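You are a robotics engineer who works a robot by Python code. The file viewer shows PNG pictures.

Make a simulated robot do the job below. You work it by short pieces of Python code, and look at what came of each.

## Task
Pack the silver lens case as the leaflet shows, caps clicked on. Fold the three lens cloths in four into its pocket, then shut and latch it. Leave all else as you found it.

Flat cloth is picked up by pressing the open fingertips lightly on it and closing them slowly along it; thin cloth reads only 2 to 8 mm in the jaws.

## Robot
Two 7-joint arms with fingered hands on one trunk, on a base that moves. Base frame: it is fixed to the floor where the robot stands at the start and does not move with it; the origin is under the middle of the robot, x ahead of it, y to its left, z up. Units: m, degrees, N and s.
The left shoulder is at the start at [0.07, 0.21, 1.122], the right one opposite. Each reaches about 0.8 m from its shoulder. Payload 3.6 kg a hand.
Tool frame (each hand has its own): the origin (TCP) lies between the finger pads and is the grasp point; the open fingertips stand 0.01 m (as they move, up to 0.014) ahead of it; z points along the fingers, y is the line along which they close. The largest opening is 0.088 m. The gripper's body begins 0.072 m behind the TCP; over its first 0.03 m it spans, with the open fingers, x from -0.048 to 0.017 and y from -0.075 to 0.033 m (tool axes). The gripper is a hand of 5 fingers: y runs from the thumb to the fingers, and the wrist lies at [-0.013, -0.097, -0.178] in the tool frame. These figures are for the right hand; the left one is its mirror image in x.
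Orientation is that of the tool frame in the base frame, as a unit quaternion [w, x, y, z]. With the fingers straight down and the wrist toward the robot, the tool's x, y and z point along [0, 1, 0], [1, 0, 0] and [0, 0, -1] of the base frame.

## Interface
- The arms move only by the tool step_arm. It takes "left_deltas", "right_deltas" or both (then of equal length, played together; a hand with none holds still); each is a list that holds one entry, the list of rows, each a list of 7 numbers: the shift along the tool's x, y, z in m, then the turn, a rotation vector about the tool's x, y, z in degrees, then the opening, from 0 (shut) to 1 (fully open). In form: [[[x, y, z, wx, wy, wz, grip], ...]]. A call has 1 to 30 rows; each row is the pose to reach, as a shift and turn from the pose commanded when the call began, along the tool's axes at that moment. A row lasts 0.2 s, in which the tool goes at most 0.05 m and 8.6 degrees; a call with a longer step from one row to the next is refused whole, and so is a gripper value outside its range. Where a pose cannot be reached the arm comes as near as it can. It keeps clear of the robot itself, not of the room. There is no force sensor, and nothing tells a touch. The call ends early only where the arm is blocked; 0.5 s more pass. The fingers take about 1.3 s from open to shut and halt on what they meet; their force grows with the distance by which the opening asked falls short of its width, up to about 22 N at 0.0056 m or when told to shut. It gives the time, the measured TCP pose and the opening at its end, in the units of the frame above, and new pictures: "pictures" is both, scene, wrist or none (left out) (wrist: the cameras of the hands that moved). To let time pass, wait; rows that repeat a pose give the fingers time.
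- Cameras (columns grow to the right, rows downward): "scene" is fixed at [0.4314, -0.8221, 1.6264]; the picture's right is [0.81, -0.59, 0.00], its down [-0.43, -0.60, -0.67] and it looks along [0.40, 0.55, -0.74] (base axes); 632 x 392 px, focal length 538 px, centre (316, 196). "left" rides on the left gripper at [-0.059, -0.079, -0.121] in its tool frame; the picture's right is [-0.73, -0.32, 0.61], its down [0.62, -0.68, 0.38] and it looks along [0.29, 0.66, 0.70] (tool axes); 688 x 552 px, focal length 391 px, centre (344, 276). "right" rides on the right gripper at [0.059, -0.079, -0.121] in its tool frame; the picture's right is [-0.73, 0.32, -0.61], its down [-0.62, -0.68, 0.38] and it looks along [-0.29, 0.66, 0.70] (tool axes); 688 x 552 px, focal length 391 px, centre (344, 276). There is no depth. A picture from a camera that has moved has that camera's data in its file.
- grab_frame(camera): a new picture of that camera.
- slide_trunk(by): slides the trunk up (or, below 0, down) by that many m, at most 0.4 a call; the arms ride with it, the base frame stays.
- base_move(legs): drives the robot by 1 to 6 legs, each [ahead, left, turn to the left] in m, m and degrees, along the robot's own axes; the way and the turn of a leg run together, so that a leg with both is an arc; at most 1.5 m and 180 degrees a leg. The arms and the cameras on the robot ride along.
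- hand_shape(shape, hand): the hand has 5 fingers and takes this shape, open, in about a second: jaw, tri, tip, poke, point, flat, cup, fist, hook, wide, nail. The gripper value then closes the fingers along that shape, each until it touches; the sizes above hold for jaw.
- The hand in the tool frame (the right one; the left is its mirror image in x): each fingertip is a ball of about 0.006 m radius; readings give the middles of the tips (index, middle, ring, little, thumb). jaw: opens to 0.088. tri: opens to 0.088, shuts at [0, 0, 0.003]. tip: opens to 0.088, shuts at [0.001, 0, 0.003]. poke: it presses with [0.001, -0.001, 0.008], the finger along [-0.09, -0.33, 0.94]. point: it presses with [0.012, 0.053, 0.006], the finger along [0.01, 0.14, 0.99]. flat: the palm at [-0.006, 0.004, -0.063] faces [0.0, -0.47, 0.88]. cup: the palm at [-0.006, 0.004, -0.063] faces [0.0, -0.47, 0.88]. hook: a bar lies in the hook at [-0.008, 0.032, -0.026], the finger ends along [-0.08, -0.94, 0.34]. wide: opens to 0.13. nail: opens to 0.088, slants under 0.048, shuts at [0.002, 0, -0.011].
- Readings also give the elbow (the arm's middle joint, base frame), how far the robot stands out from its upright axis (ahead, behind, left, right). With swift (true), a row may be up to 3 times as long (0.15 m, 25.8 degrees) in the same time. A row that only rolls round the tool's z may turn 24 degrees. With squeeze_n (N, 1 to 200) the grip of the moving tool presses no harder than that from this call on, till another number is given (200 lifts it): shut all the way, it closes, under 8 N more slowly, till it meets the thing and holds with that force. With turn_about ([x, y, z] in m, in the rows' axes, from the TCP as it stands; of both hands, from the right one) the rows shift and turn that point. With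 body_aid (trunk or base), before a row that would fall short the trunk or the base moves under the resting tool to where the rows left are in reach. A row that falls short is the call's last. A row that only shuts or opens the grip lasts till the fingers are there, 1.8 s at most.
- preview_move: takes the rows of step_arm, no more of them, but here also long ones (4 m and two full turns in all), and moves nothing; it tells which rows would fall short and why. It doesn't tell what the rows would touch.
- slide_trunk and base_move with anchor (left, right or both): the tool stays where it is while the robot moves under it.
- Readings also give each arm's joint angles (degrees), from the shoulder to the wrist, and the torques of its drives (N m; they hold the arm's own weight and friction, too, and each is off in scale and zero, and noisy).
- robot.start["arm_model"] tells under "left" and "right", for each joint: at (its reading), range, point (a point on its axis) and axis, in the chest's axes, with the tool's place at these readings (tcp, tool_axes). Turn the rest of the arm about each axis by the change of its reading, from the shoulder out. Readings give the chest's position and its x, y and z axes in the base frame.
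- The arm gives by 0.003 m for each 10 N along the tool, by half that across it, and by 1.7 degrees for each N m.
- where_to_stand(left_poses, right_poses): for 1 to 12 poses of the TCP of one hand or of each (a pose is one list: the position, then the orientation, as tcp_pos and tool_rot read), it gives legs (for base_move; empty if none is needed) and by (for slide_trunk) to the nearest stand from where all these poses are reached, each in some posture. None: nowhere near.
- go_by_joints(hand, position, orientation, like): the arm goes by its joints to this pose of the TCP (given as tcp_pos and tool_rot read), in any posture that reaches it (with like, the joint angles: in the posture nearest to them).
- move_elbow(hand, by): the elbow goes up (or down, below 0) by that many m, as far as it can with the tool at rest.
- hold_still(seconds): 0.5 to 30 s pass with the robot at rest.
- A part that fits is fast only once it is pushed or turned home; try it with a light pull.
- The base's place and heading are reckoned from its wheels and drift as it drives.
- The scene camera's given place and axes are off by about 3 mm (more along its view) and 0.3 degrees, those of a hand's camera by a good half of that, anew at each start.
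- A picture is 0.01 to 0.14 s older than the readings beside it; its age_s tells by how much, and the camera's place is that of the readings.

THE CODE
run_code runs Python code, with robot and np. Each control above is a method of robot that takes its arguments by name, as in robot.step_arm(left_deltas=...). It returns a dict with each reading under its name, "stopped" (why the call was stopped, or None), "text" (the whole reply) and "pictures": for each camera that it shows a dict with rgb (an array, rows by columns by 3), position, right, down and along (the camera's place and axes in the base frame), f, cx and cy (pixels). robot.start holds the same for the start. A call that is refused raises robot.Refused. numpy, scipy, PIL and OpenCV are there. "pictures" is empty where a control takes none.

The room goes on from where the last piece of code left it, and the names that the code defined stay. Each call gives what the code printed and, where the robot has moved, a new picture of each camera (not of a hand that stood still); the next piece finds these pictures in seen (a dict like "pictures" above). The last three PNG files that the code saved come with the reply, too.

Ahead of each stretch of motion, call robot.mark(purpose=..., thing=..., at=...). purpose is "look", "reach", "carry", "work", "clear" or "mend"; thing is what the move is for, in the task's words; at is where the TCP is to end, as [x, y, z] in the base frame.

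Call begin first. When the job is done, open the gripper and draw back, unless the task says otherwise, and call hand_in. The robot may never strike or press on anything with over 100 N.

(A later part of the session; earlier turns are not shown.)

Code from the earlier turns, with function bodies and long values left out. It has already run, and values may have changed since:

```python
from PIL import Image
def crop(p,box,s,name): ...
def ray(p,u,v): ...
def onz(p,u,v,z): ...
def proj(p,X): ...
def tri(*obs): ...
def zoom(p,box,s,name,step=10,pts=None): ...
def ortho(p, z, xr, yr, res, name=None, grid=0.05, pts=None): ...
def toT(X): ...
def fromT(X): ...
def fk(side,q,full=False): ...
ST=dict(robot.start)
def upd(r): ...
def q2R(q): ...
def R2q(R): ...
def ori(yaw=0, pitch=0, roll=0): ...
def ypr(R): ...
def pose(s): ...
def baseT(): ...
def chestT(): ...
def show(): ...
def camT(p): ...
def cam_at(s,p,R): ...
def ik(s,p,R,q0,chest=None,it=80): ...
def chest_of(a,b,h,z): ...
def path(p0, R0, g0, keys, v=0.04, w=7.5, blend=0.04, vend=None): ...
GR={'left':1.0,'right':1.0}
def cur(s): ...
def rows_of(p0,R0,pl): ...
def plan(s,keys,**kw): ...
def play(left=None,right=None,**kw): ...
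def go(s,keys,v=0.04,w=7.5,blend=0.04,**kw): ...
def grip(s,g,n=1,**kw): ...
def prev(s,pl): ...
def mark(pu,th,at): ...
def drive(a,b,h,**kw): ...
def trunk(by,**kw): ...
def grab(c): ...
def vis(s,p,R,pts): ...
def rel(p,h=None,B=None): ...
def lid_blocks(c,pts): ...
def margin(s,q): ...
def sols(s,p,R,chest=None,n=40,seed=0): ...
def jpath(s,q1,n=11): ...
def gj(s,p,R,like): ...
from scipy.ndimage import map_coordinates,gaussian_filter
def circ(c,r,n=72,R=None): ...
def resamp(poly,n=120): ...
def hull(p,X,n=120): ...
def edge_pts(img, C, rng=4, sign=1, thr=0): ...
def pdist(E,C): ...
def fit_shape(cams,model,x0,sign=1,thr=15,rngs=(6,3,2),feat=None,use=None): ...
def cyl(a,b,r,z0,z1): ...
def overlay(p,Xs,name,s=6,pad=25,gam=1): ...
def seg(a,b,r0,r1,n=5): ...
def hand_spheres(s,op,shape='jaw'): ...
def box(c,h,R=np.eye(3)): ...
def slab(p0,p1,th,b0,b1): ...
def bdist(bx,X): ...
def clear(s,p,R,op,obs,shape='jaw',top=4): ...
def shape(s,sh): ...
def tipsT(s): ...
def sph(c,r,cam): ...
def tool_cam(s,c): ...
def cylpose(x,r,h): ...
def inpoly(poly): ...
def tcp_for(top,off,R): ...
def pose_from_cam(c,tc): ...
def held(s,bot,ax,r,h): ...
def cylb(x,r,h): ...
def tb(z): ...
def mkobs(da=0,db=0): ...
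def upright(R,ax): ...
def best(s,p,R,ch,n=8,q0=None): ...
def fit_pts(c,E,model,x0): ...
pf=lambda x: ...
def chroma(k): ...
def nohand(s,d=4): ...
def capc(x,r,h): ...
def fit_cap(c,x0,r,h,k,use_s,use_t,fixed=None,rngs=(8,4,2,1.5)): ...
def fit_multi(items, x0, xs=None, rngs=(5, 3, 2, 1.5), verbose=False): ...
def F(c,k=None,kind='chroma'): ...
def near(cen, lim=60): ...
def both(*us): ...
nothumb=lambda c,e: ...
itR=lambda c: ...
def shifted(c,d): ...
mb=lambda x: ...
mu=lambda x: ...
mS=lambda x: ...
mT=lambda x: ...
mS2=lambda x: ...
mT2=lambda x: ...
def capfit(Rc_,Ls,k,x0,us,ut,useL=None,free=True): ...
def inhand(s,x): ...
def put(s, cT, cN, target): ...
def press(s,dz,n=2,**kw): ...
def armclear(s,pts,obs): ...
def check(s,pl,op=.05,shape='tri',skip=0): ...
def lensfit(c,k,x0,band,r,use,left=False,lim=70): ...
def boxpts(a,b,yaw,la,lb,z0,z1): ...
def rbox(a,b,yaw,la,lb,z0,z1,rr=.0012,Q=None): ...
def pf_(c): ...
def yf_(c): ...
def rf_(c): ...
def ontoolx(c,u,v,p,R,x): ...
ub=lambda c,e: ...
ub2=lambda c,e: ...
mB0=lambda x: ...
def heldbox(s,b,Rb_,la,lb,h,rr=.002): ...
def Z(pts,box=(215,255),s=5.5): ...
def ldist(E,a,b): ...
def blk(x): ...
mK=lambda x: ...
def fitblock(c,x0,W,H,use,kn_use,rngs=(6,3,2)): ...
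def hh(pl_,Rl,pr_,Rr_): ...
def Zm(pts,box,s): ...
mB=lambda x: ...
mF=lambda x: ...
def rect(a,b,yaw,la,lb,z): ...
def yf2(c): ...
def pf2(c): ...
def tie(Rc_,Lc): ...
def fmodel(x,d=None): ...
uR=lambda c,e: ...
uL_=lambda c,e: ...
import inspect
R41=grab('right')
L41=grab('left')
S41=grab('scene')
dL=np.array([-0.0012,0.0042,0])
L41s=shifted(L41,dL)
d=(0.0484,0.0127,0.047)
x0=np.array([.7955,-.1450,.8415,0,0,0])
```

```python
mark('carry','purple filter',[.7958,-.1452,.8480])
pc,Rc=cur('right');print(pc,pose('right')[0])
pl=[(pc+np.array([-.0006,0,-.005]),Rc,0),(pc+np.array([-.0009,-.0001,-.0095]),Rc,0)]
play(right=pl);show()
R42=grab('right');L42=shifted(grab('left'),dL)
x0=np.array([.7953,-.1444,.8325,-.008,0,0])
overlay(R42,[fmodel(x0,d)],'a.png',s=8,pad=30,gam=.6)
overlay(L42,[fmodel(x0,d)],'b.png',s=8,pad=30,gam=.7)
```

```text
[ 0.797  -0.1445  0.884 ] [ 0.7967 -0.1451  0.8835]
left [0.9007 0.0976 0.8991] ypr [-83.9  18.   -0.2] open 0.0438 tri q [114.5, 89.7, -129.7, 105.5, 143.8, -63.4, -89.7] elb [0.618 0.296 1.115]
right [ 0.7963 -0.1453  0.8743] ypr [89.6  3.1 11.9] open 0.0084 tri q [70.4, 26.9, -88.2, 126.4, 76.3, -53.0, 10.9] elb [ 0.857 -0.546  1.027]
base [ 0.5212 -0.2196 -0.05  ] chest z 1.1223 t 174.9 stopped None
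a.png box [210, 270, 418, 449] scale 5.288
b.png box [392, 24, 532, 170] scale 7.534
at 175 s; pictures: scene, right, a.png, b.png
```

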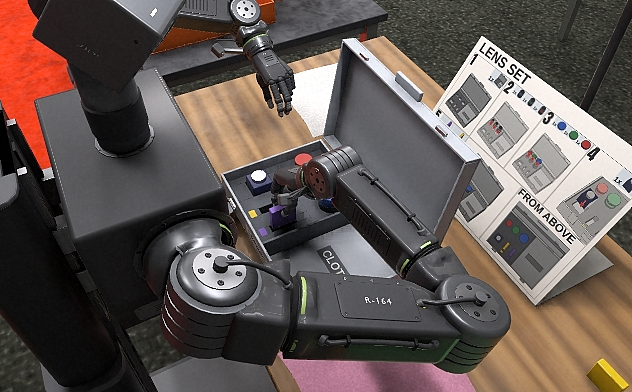

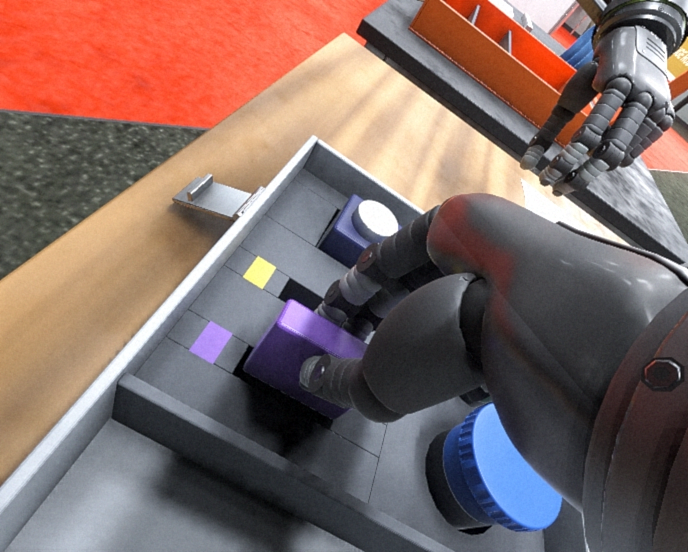

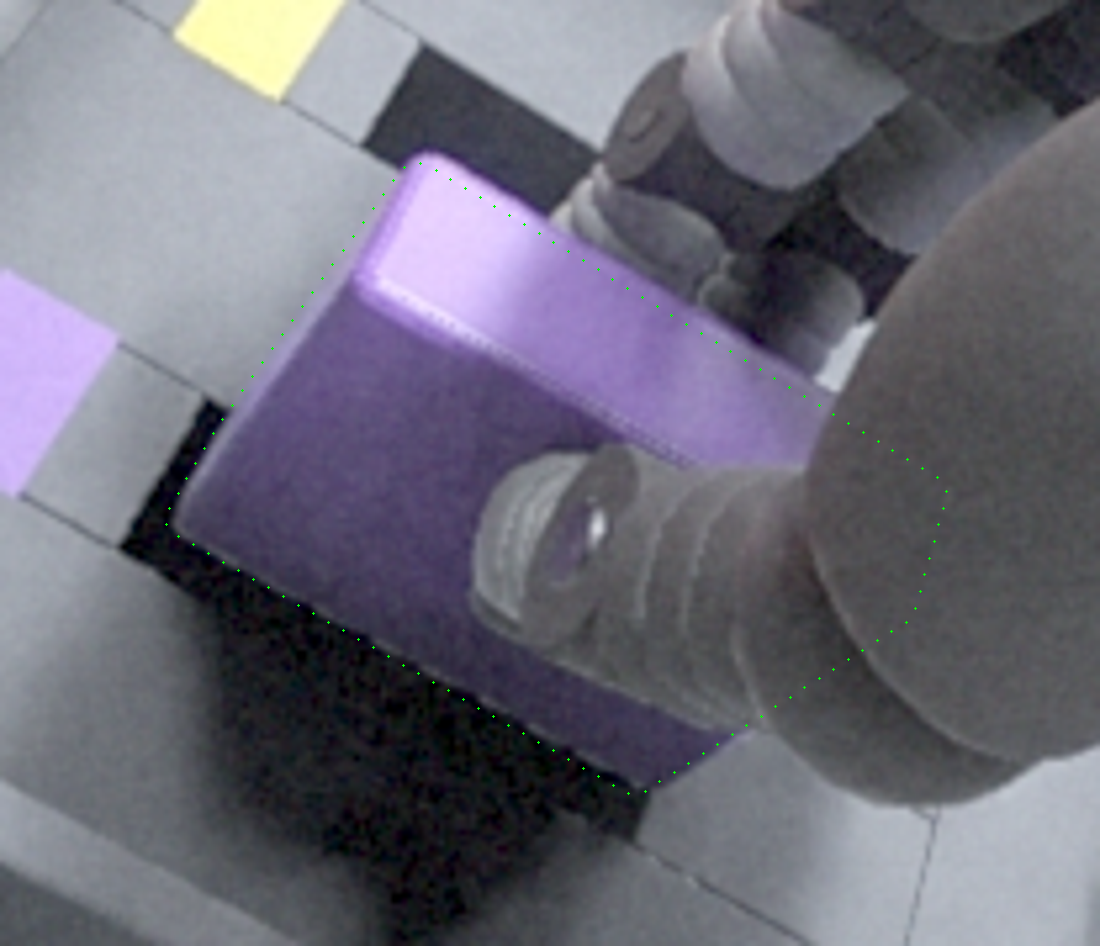

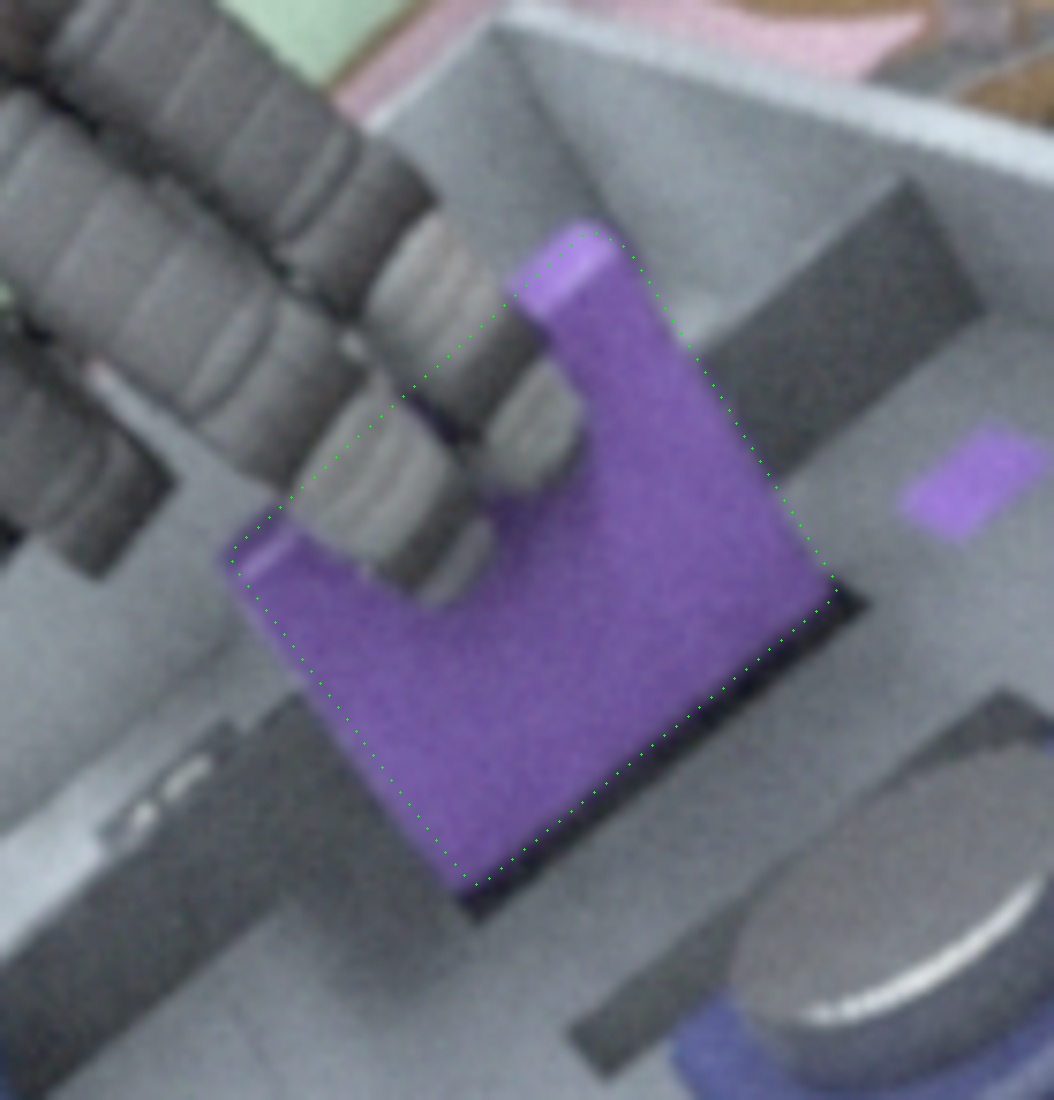

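```python
pc,Rc=cur('right');e0=pose('right')[0]-pc
pl=[(pc+np.array([-.0007,0,-z]),Rc,0) for z in (.002,.006,.013,.021,.026)]
play(right=pl);p,R=pose('right');print(p,'give',p-cur('right')[0]-e0,ST['right_opening'])
R43=grab('right');L43=shifted(grab('left'),dL)
x0=np.array([.7953,-.1444,.8065,-.008,0,0])
overlay(R43,[fmodel(x0,d)],'a.png',s=8,pad=30,gam=.6)
overlay(L43,[fmodel(x0,d)],'b.png',s=8,pad=30,gam=.7)
```

```text
[ 0.7958 -0.1451  0.8479] give [ 0.0002  0.0002 -0.0004] 0.0075
a.png box [212, 270, 420, 450] scale 5.288
b.png box [409, 50, 547, 191] scale 7.801
at 176 s; pictures: scene, right, a.png, b.png
```

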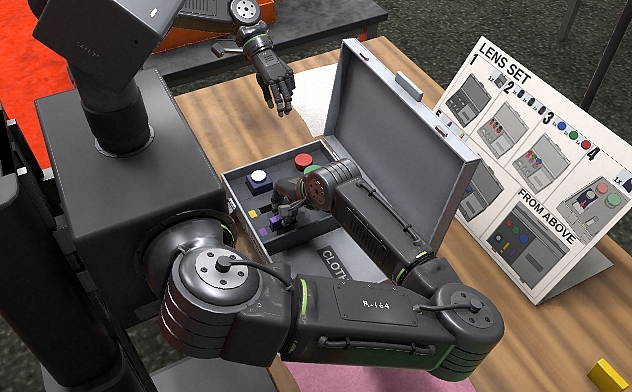

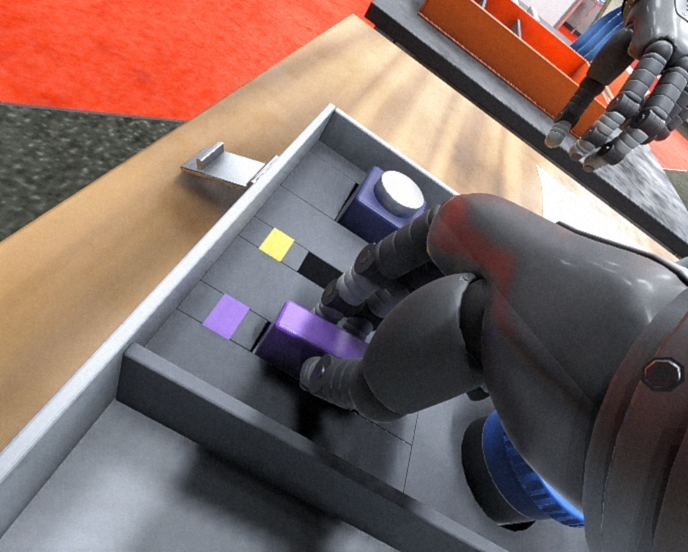

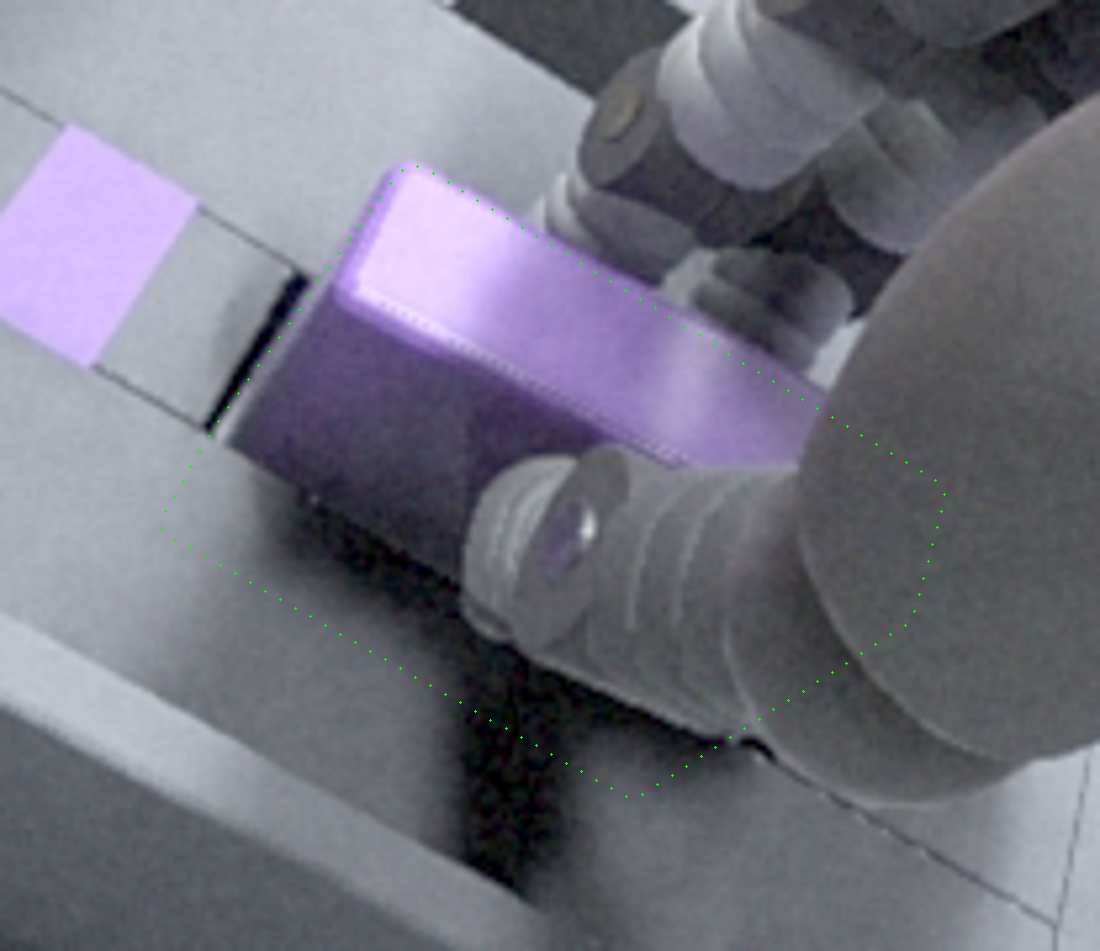

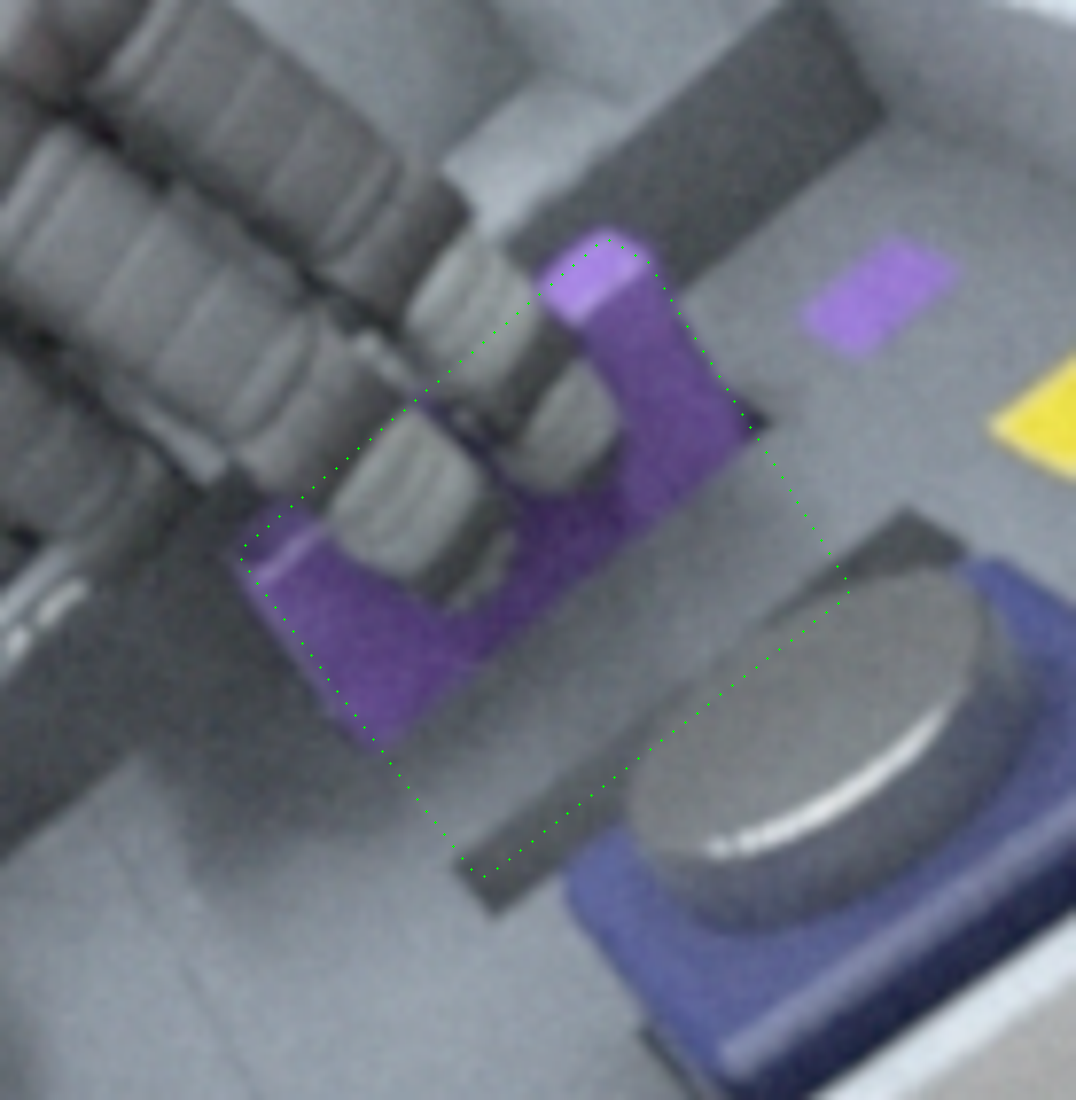

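```python
OBS=mkobs(.003,-.002)
pc,Rc=cur('right')
Y=np.array([1.1085,-.651])
keys=[(pc+[0,0,.055],None,.32),([.90,-.40,.915],ori(58,3,4),.4),([Y[0]-.03,Y[1]+.02,.905],ori(5,0,0),.45),([Y[0],Y[1],.872],ori(-.5,0,0),.45)]
GRs=GR['right'];GR['right']=.3
pl=plan('right',keys,v=.045,w=8,blend=.04);GR['right']=GRs
print(len(pl));check('right',pl,op=.03)
for R_ in (ori(89.6,0,0),ori(89.6,0,6),ori(89.6,0,12)):
    q,e,pt=ik('right',np.array([.7953,-.0945,.848]),R_,ST['right_joint angles']);print(q.round(0),e,margin('right',q),clear('right',[.7953,-.0945,.848],R_,.03,OBS,'tri',3))
```

```text
17
every row is in reach | hand (0.0182, 'thumb', 'div') | arm (0.089, 'lidR') | margin 7.1 end q [ 73.  68. -80.  82.  73. -48.  19.] elbow [ 0.72 -0.7   1.09]
[ 70.  14. -93. 123.  56. -59.  22.] 4.603644861122477e-06 21.264172493728438 [(0.0085, 'fingers', 'foam'), (0.0085, 'thumb', 'foam'), (0.0385, 'fingers', 'table')]
[ 70.  15. -92. 120.  64. -56.  18.] 0.00017216396330859424 24.247909966896586 [(0.0076, 'fingers', 'foam'), (0.0085, 'thumb', 'foam'), (0.0376, 'fingers', 'table')]
[ 69.  16. -91. 116.  72. -55.  14.] 9.511827883400725e-05 26.311048483761915 [(0.0067, 'fingers', 'foam'), (0.0086, 'thumb', 'foam'), (0.0367, 'fingers', 'table')]
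at 176 s; pictures: scene
```

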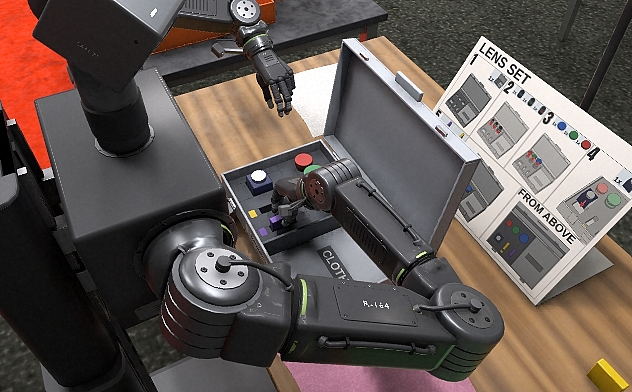

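```python
mark('clear','purple filter',pc+[0,0,.055])
press('right',-.0008,1)
grip('right',.3)
pc,Rc=cur('right')
keys=[(pc+[0,0,.056],None,.32),([.90,-.40,.915],ori(58,3,4),.4),([Y[0]-.03,Y[1]+.02,.905],ori(5,0,0),.45),([Y[0],Y[1],.872],ori(-.5,0,0),.45)]
pl=plan('right',keys,v=.045,w=8,blend=.03)
mark('reach','yellow filter',[Y[0],Y[1],.8414])
play(right=pl);show()
R44=grab('right');L44=shifted(grab('left'),dL);S44=grab('scene')
overlay(R44,[fmodel([Y[0],Y[1],.80,np.radians(89.5),0,0],d)],'a.png',s=8,pad=30,gam=1)
x0=np.array([.7953,-.1444,.806,-.008,0,0])
overlay(L44,[fmodel(x0,d)],'b.png',s=8,pad=30,gam=.7)
```

```text
tcp [ 0.796  -0.1452  0.8473] give [ 0.0004  0.0002 -0.0002] open 0.0075 [0.0083, 0.009, 0.0042] [0.0011, -0.0121, 0.002]
left [0.9006 0.0967 0.8994] ypr [-83.9  18.   -0.2] open 0.0438 tri q [114.5, 89.7, -129.8, 105.5, 143.8, -63.5, -89.8] elb [0.618 0.296 1.115]
right [ 1.1093 -0.6518  0.8718] ypr [-0.5  0.2  0. ] open 0.0365 tri q [72.9, 68.2, -79.8, 82.6, 72.7, -47.8, 19.7] elb [ 0.723 -0.706  1.086]
base [ 0.5212 -0.2196 -0.05  ] chest z 1.1223 t 183.5 stopped None
a.png box [174, 294, 368, 450] scale 5.67
b.png box [410, 51, 548, 192] scale 7.801
at 184 s; pictures: scene, right, a.png, b.png
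```

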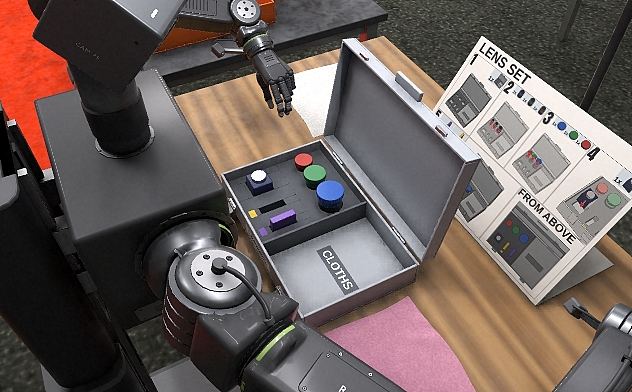

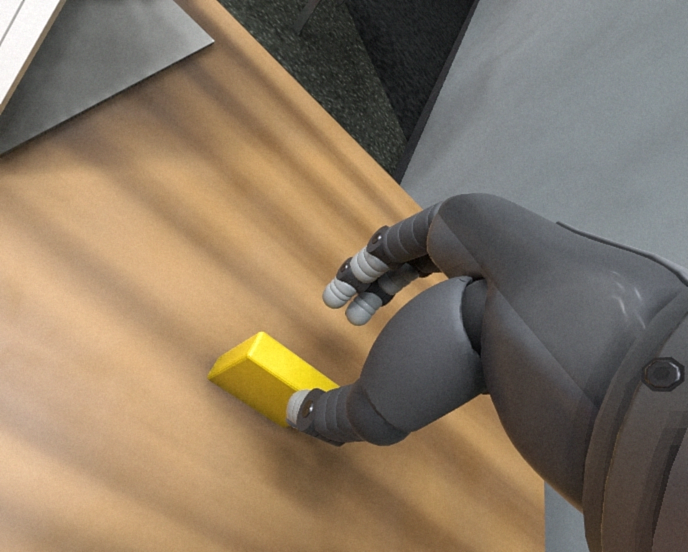

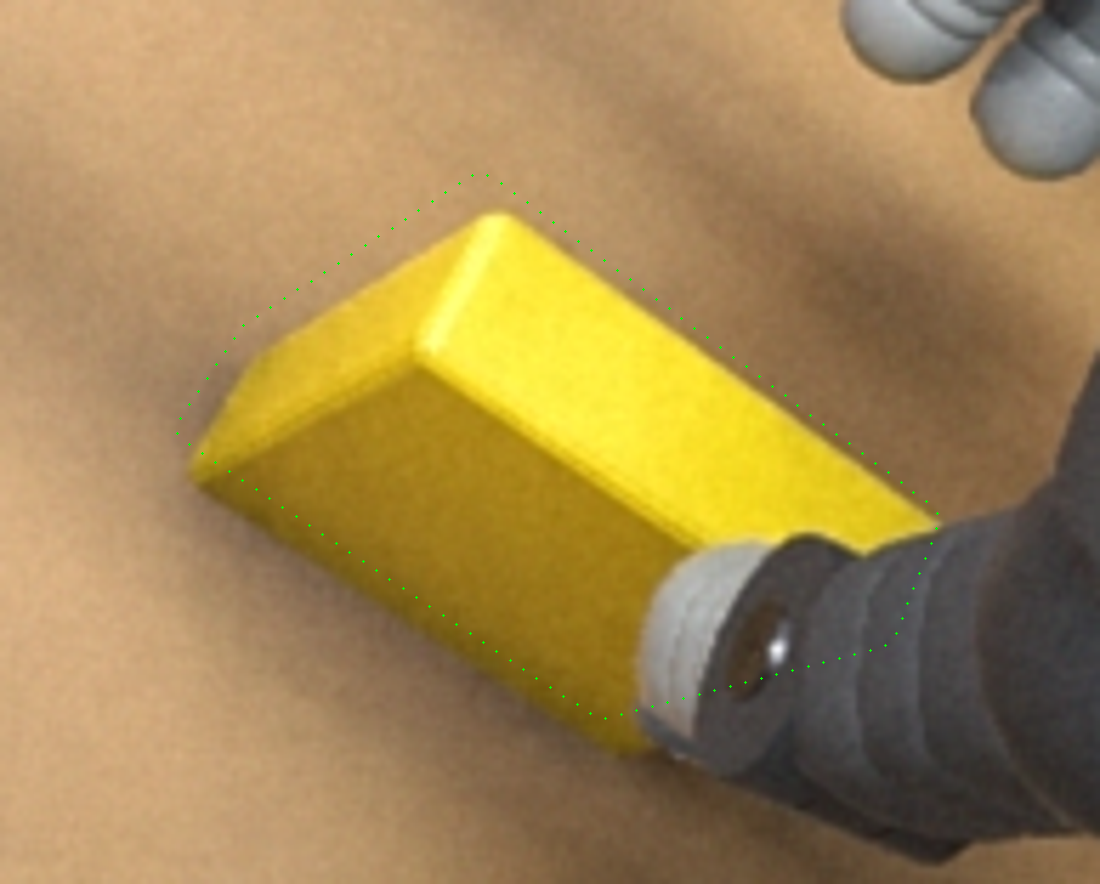

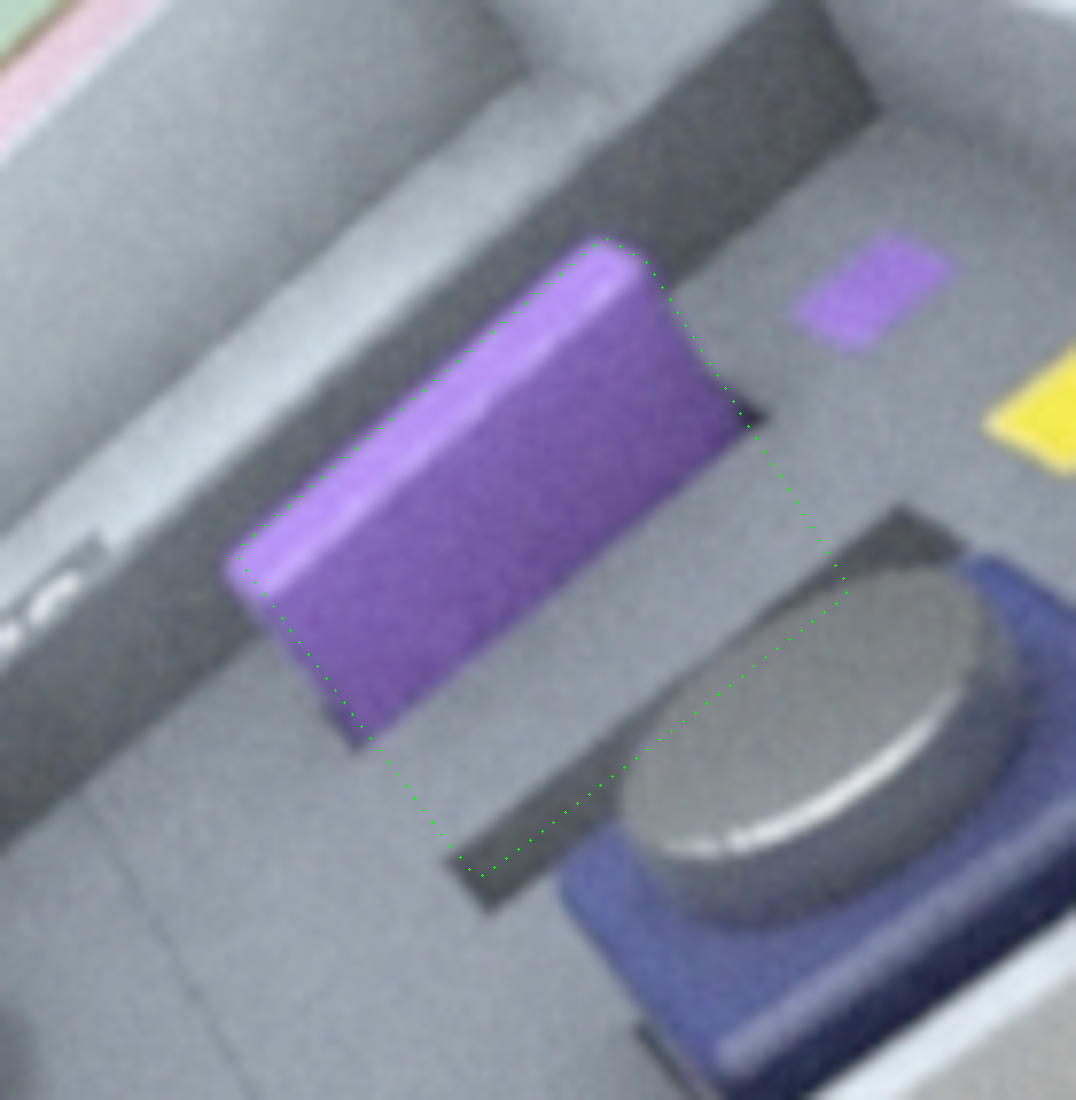

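```python
def yf3(c):
    im=c['rgb'].astype(float);return gaussian_filter((im[...,2]/(im.sum(2)+10)*600)[...,None],(.6,.6,0))
use=lambda c,e:~((e[:,0]>283)&(e[:,1]>383))
x,er,n=fit_multi([(R44,yf3(R44),1,8,lambda x:fmodel([x[0],x[1],.80,x[2],0,0],d),use)],[Y[0]-.002,Y[1]-.002,np.radians(89.5)],rngs=(6,3,2))
print(x[:2],np.degrees(x[2]),er,n)
x2,er,n=fit_multi([(R44,yf3(R44),1,8,lambda x:fmodel([x[0],x[1],.80,x[2],0,0],x[3:6]),use)],np.r_[x,d],rngs=(3,2))
print(x2,np.degrees(x2[2]),er,n)
overlay(R44,[fmodel([x[0],x[1],.80,x[2],0,0],d)],'a.png',s=8,pad=30,gam=1)
Yx=x
```

```text
[ 1.1065 -0.6537] 89.63577282863214 0.35 [100]
[ 1.1065 -0.6536  1.5663  0.048   0.0133  0.047 ] 89.74114814930255 0.28 [110]
a.png box [177, 301, 372, 456] scale 5.641
at 184 s; pictures: a.png
```

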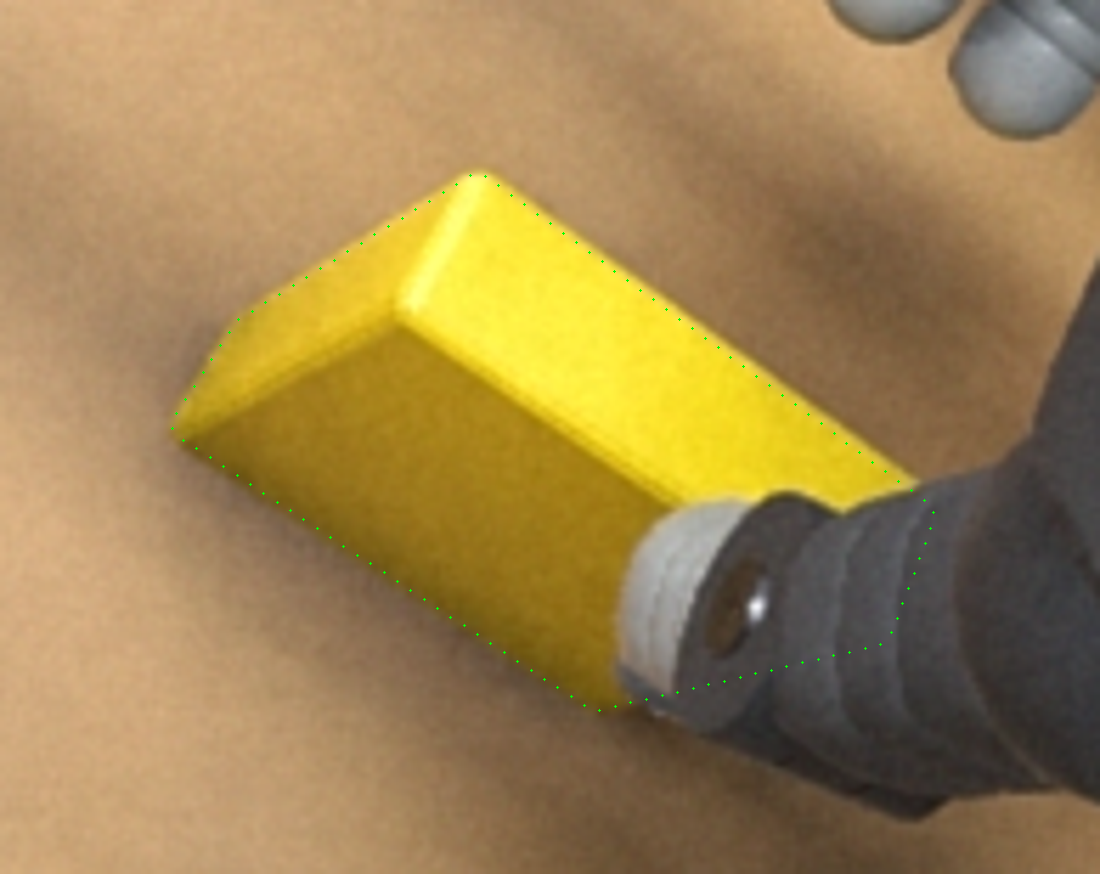

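```python
pc,Rc=cur('right');e0=pose('right')[0]-pc
tg=np.array([1.1063,-.6544,.8414])-e0
mark('reach','yellow filter',tg)
go('right',[(tg+[0,0,.012],ori(-.3,0,0),.36),(tg,ori(-.3,0,0),.3)],v=.02)
R45=grab('right')
grip('right',0,squeeze_n=12);show();print(ST['right_fingertips'])
R46=grab('right')
x,er,n=fit_multi([(R45,yf3(R45),1,8,lambda x:fmodel([x[0],x[1],.80,x[2],0,0],d),lambda c,e:(e[:,0]<300))],Yx,rngs=(6,3,2));print(x,er,n)
overlay(R46,[fmodel([x[0],x[1],.80,x[2],0,0],d)],'a.png',s=8,pad=30,gam=1)
```

```text
left [0.9006 0.0967 0.8994] ypr [-83.9  17.9  -0.1] open 0.0438 tri q [114.5, 89.7, -129.8, 105.5, 143.8, -63.5, -89.8] elb [0.618 0.296 1.115]
right [ 1.1062 -0.6537  0.8414] ypr [-0.5  0.2  0. ] open 0.009 tri q [69.5, 67.6, -80.5, 81.4, 71.5, -43.7, 20.2] elb [ 0.723 -0.705  1.077]
base [ 0.5212 -0.2196 -0.05  ] chest z 1.1223 t 186.1 stopped None
[[0.007, 0.0077, 0.0038], [-0.0074, 0.0101, 0.003], [-0.0215, -0.0059, -0.0495], [-0.0301, -0.0067, -0.0532], [0.0, -0.0119, 0.0019]]
[ 1.106  -0.6539  1.5726] 0.12 [64]
a.png box [202, 269, 415, 440] scale 5.164
at 186 s; pictures: scene, right, a.png
```

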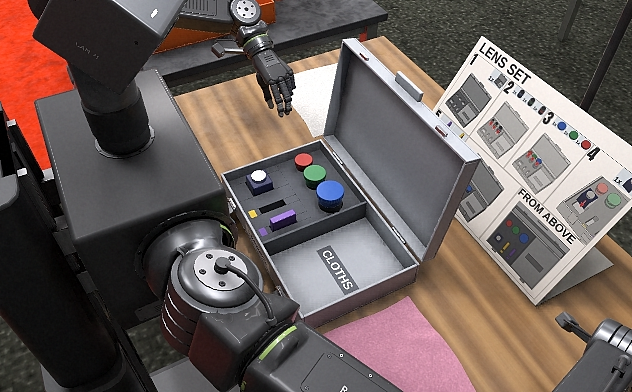

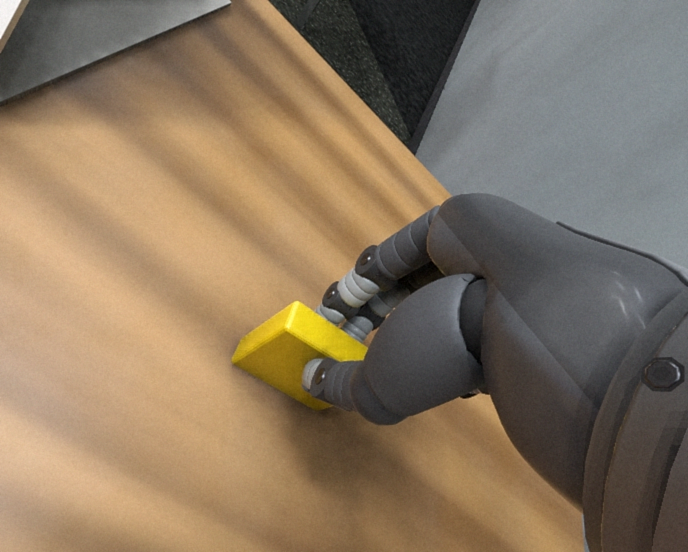

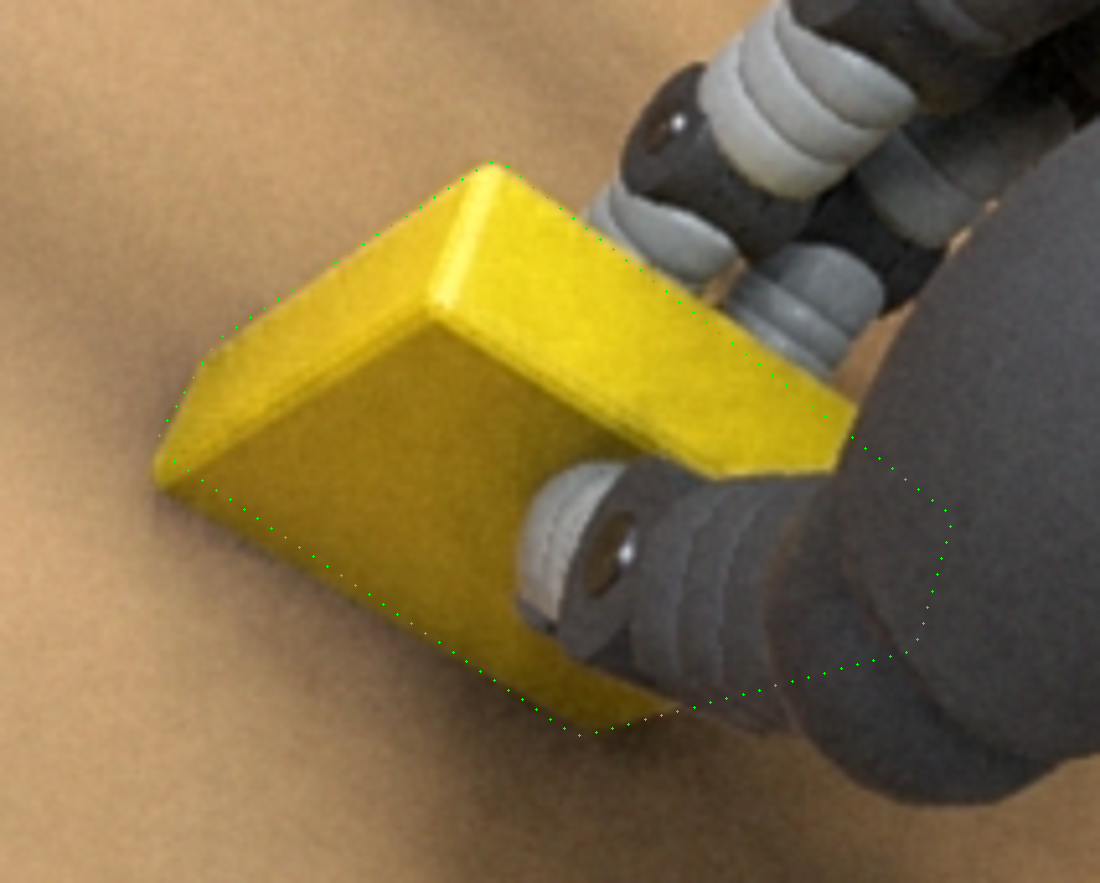

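```python
pc,Rc=cur('right')
tg=np.array([.7955,-.0940,.8840])
keys=[(pc+[0,0,.04],None,0),([.91,-.42,.918],ori(56,0,0),0),(tg+[.005,-.02,.032],ori(87,0,0),0),(tg+[0,0,.022],ori(88.5,0,0),0),(tg,ori(88.5,0,0),0)]
pl=plan('right',keys,v=.045,w=8,blend=.03)
ok=check('right',pl,op=.013)
for P_,R_,g in pl: print(P_.round(3),end=' ')
if ok:
    mark('carry','yellow filter',[tg[0],tg[1],.8474])
    play(right=pl);show()
    R47=grab('right');L47=shifted(grab('left'),dL)
    x0=np.array([.7953,-.0945,pose('right')[0][2]-.0414,-.008,0,0])
    overlay(R47,[fmodel(x0,d)],'a.png',s=8,pad=30,gam=.7)
    overlay(L47,[fmodel(x0,d)],'b.png',s=8,pad=30,gam=.7)
```

```text
every row is in reach | hand (0.0384, 'fingers', 'lidR') | arm (0.081, 'lidR') | margin 4.0 end q [ 73.  13. -89. 125.  60. -63.  24.] elbow [ 0.88 -0.47  1.03]
[ 1.105 -0.654  0.863] [ 1.09  -0.635  0.884] [ 1.063 -0.603  0.89 ] [ 1.036 -0.57   0.895] [ 1.009 -0.538  0.9  ] [ 0.982 -0.506  0.905] [ 0.955 -0.474  0.91 ] [ 0.928 -0.442  0.915] [ 0.906 -0.406  0.918] [ 0.89  -0.365  0.918] [ 0.876 -0.324  0.917] [ 0.861 -0.283  0.917] [ 0.846 -0.242  0.917] [ 0.832 -0.201  0.917] [ 0.817 -0.16   0.916] [ 0.804 -0.122  0.915] [ 0.796 -0.094  0.9  ] [ 0.796 -0.094  0.884] left [0.9009 0.0974 0.8989] ypr [-83.9  18.   -0.2] open 0.0438 tri q [114.4, 89.6, -129.9, 105.5, 143.8, -63.2, -89.8] elb [0.619 0.296 1.116]
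right [ 0.7963 -0.0948  0.8834] ypr [88.5 -0.1 -0. ] open 0.0067 tri q [74.0, 13.4, -89.8, 125.0, 60.2, -62.0, 25.1] elb [ 0.88  -0.475  1.039]
base [ 0.5212 -0.2196 -0.05  ] chest z 1.1231 t 191.1 stopped None
a.png box [200, 267, 414, 438] scale 5.14
b.png box [398, 22, 551, 181] scale 6.918
at 191 s; pictures: scene, right, a.png, b.png
```

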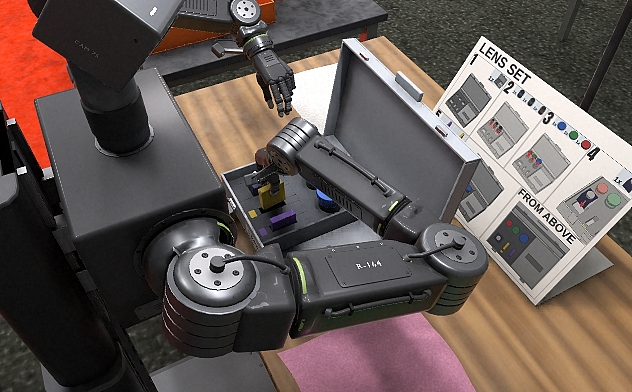

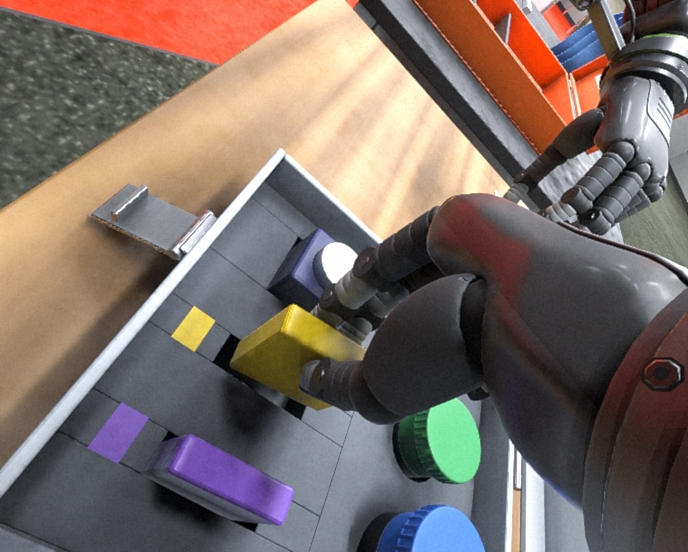

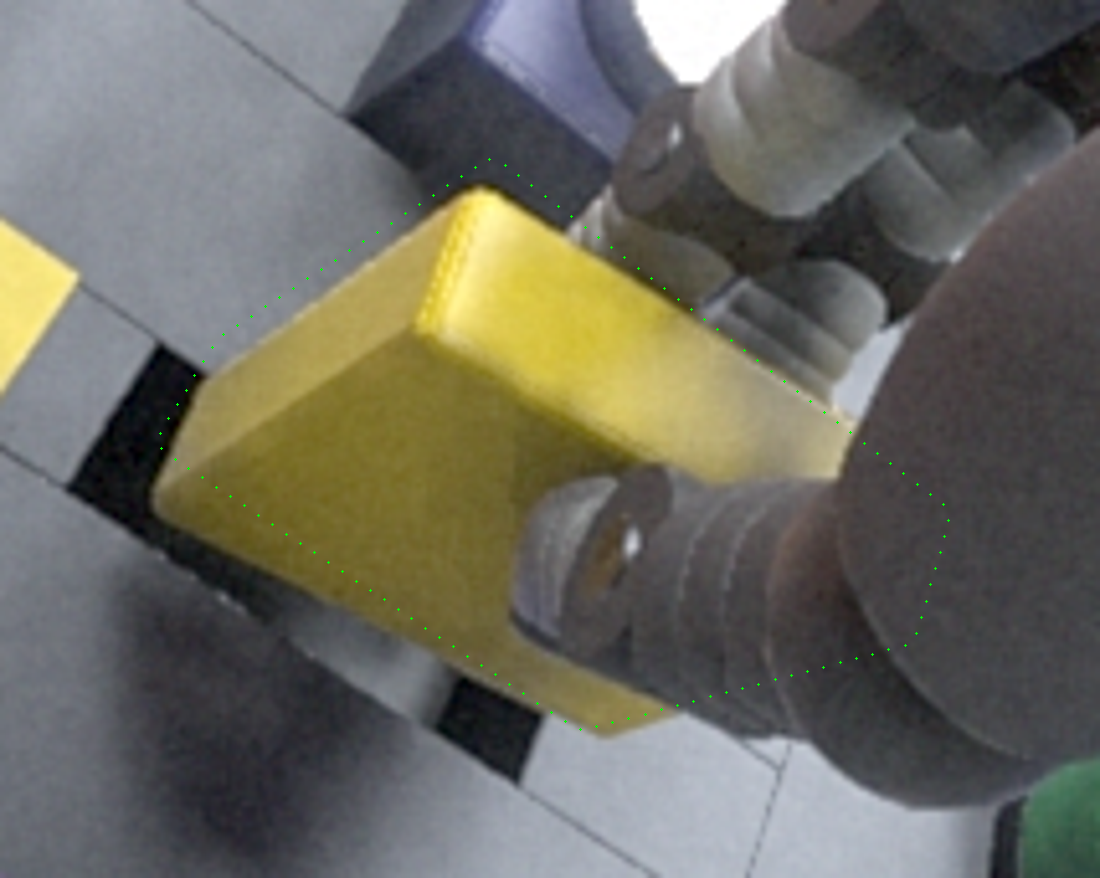

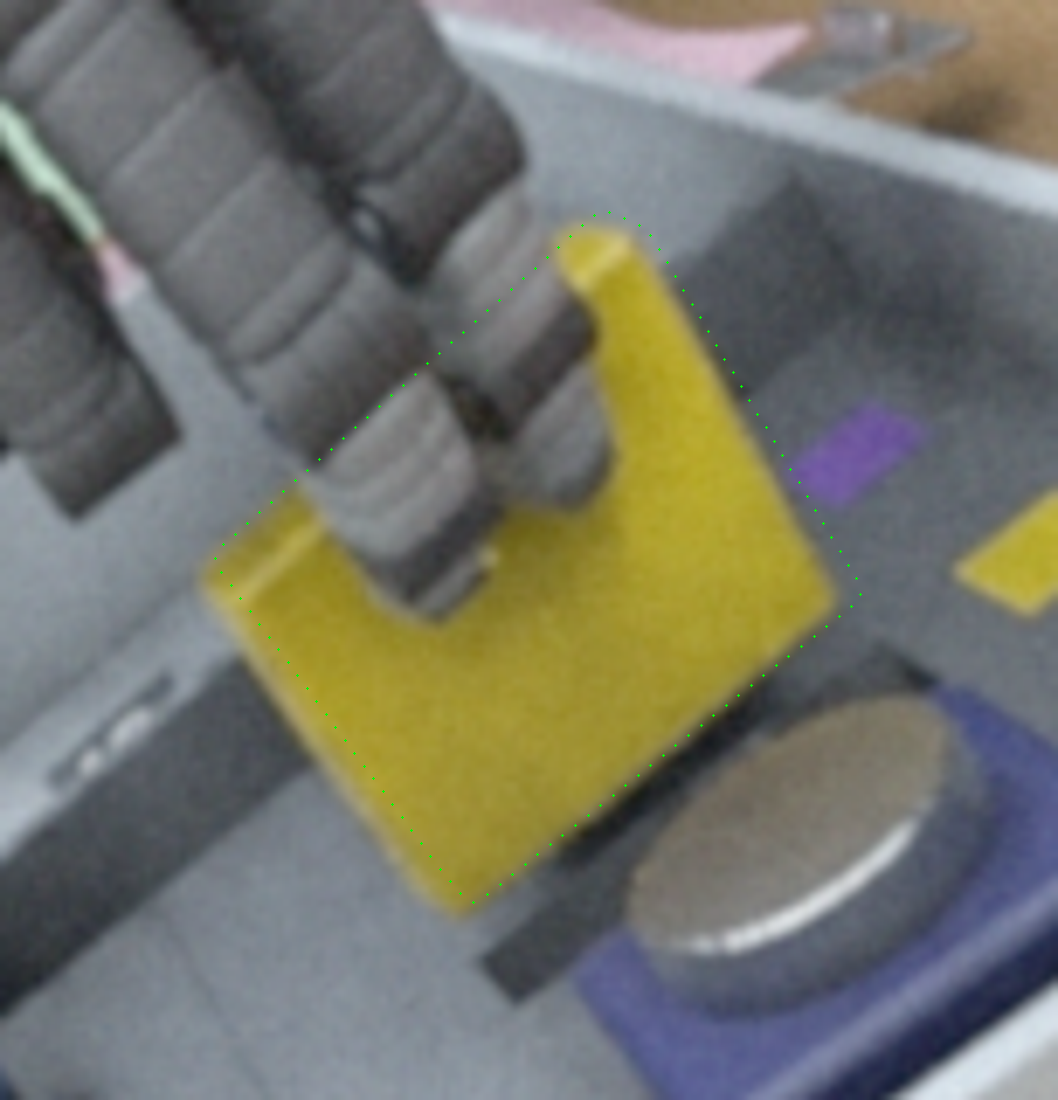

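```python
def uR(c,e): return ~((e[:,0]>311)&(e[:,1]<345))&~(e[:,0]>352)&~((e[:,0]>328)&(e[:,1]>395))|((e[:,0]<345)&(e[:,1]<345))
def uL(c,e): 
    return ~((e[:,0]>438)&(e[:,0]<479)&(e[:,1]<100))
items=[(R47,yf3(R47),1,8,lambda x:fmodel(x,(0.048,0.0130,0.047)),uR),(L47,yf3(L47),1,8,lambda x:fmodel(x,(0.0484,0.0134,0.0474)),uL)]
x,er,n=fit_multi(items,x0+[.001,-.001,0,.05,0,0],xs=[1e-3]*3+[.03]*3,rngs=(6,3,2));print(x[:3],np.degrees(x[3:]),er,n)
x1,er,n=fit_multi(items[:1],x,xs=[1e-3]*3+[.03]*3,rngs=(3,2));print(x1[:3],np.degrees(x1[3:]),er,n)
overlay(R47,[fmodel(x,d),rect(.7953,-.0945,-.008,.0523,.0167,.83)],'a.png',s=8,pad=30,gam=.7)
overlay(L47,[fmodel(x,d),rect(.7953,-.0945,-.008,.0523,.0167,.83)],'b.png',s=8,pad=30,gam=.7)
print(tie(R47,L47));print(ST['right_fingertips'])
```

```text
[ 0.7975 -0.0962  0.8414] [ 5.2049 -1.2854 -3.8029] 0.34 [92, 110]
[ 0.7975 -0.0963  0.8418] [ 5.0439 -1.9036 -3.633 ] 0.39 [96]
a.png box [181, 271, 415, 448] scale 4.701
b.png box [398, 24, 564, 196] scale 6.395
labels [ 0.754  -0.0944] [ 0.7537 -0.1437] 0.69 0.38
labels [ 0.754  -0.0942] [ 0.754  -0.1442] 0.53 0.41
(array([-0.0001,  0.0002,  0.    ]), (array([ 0.754 , -0.0944]), array([ 0.7537, -0.1437])))
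[[0.0086, 0.0066, 0.0039], [-0.0074, 0.0101, 0.003], [-0.0204, -0.004, -0.0545], [-0.0311, -0.0049, -0.0587], [0.0, -0.0134, 0.0023]]
at 191 s; pictures: a.png, b.png
```

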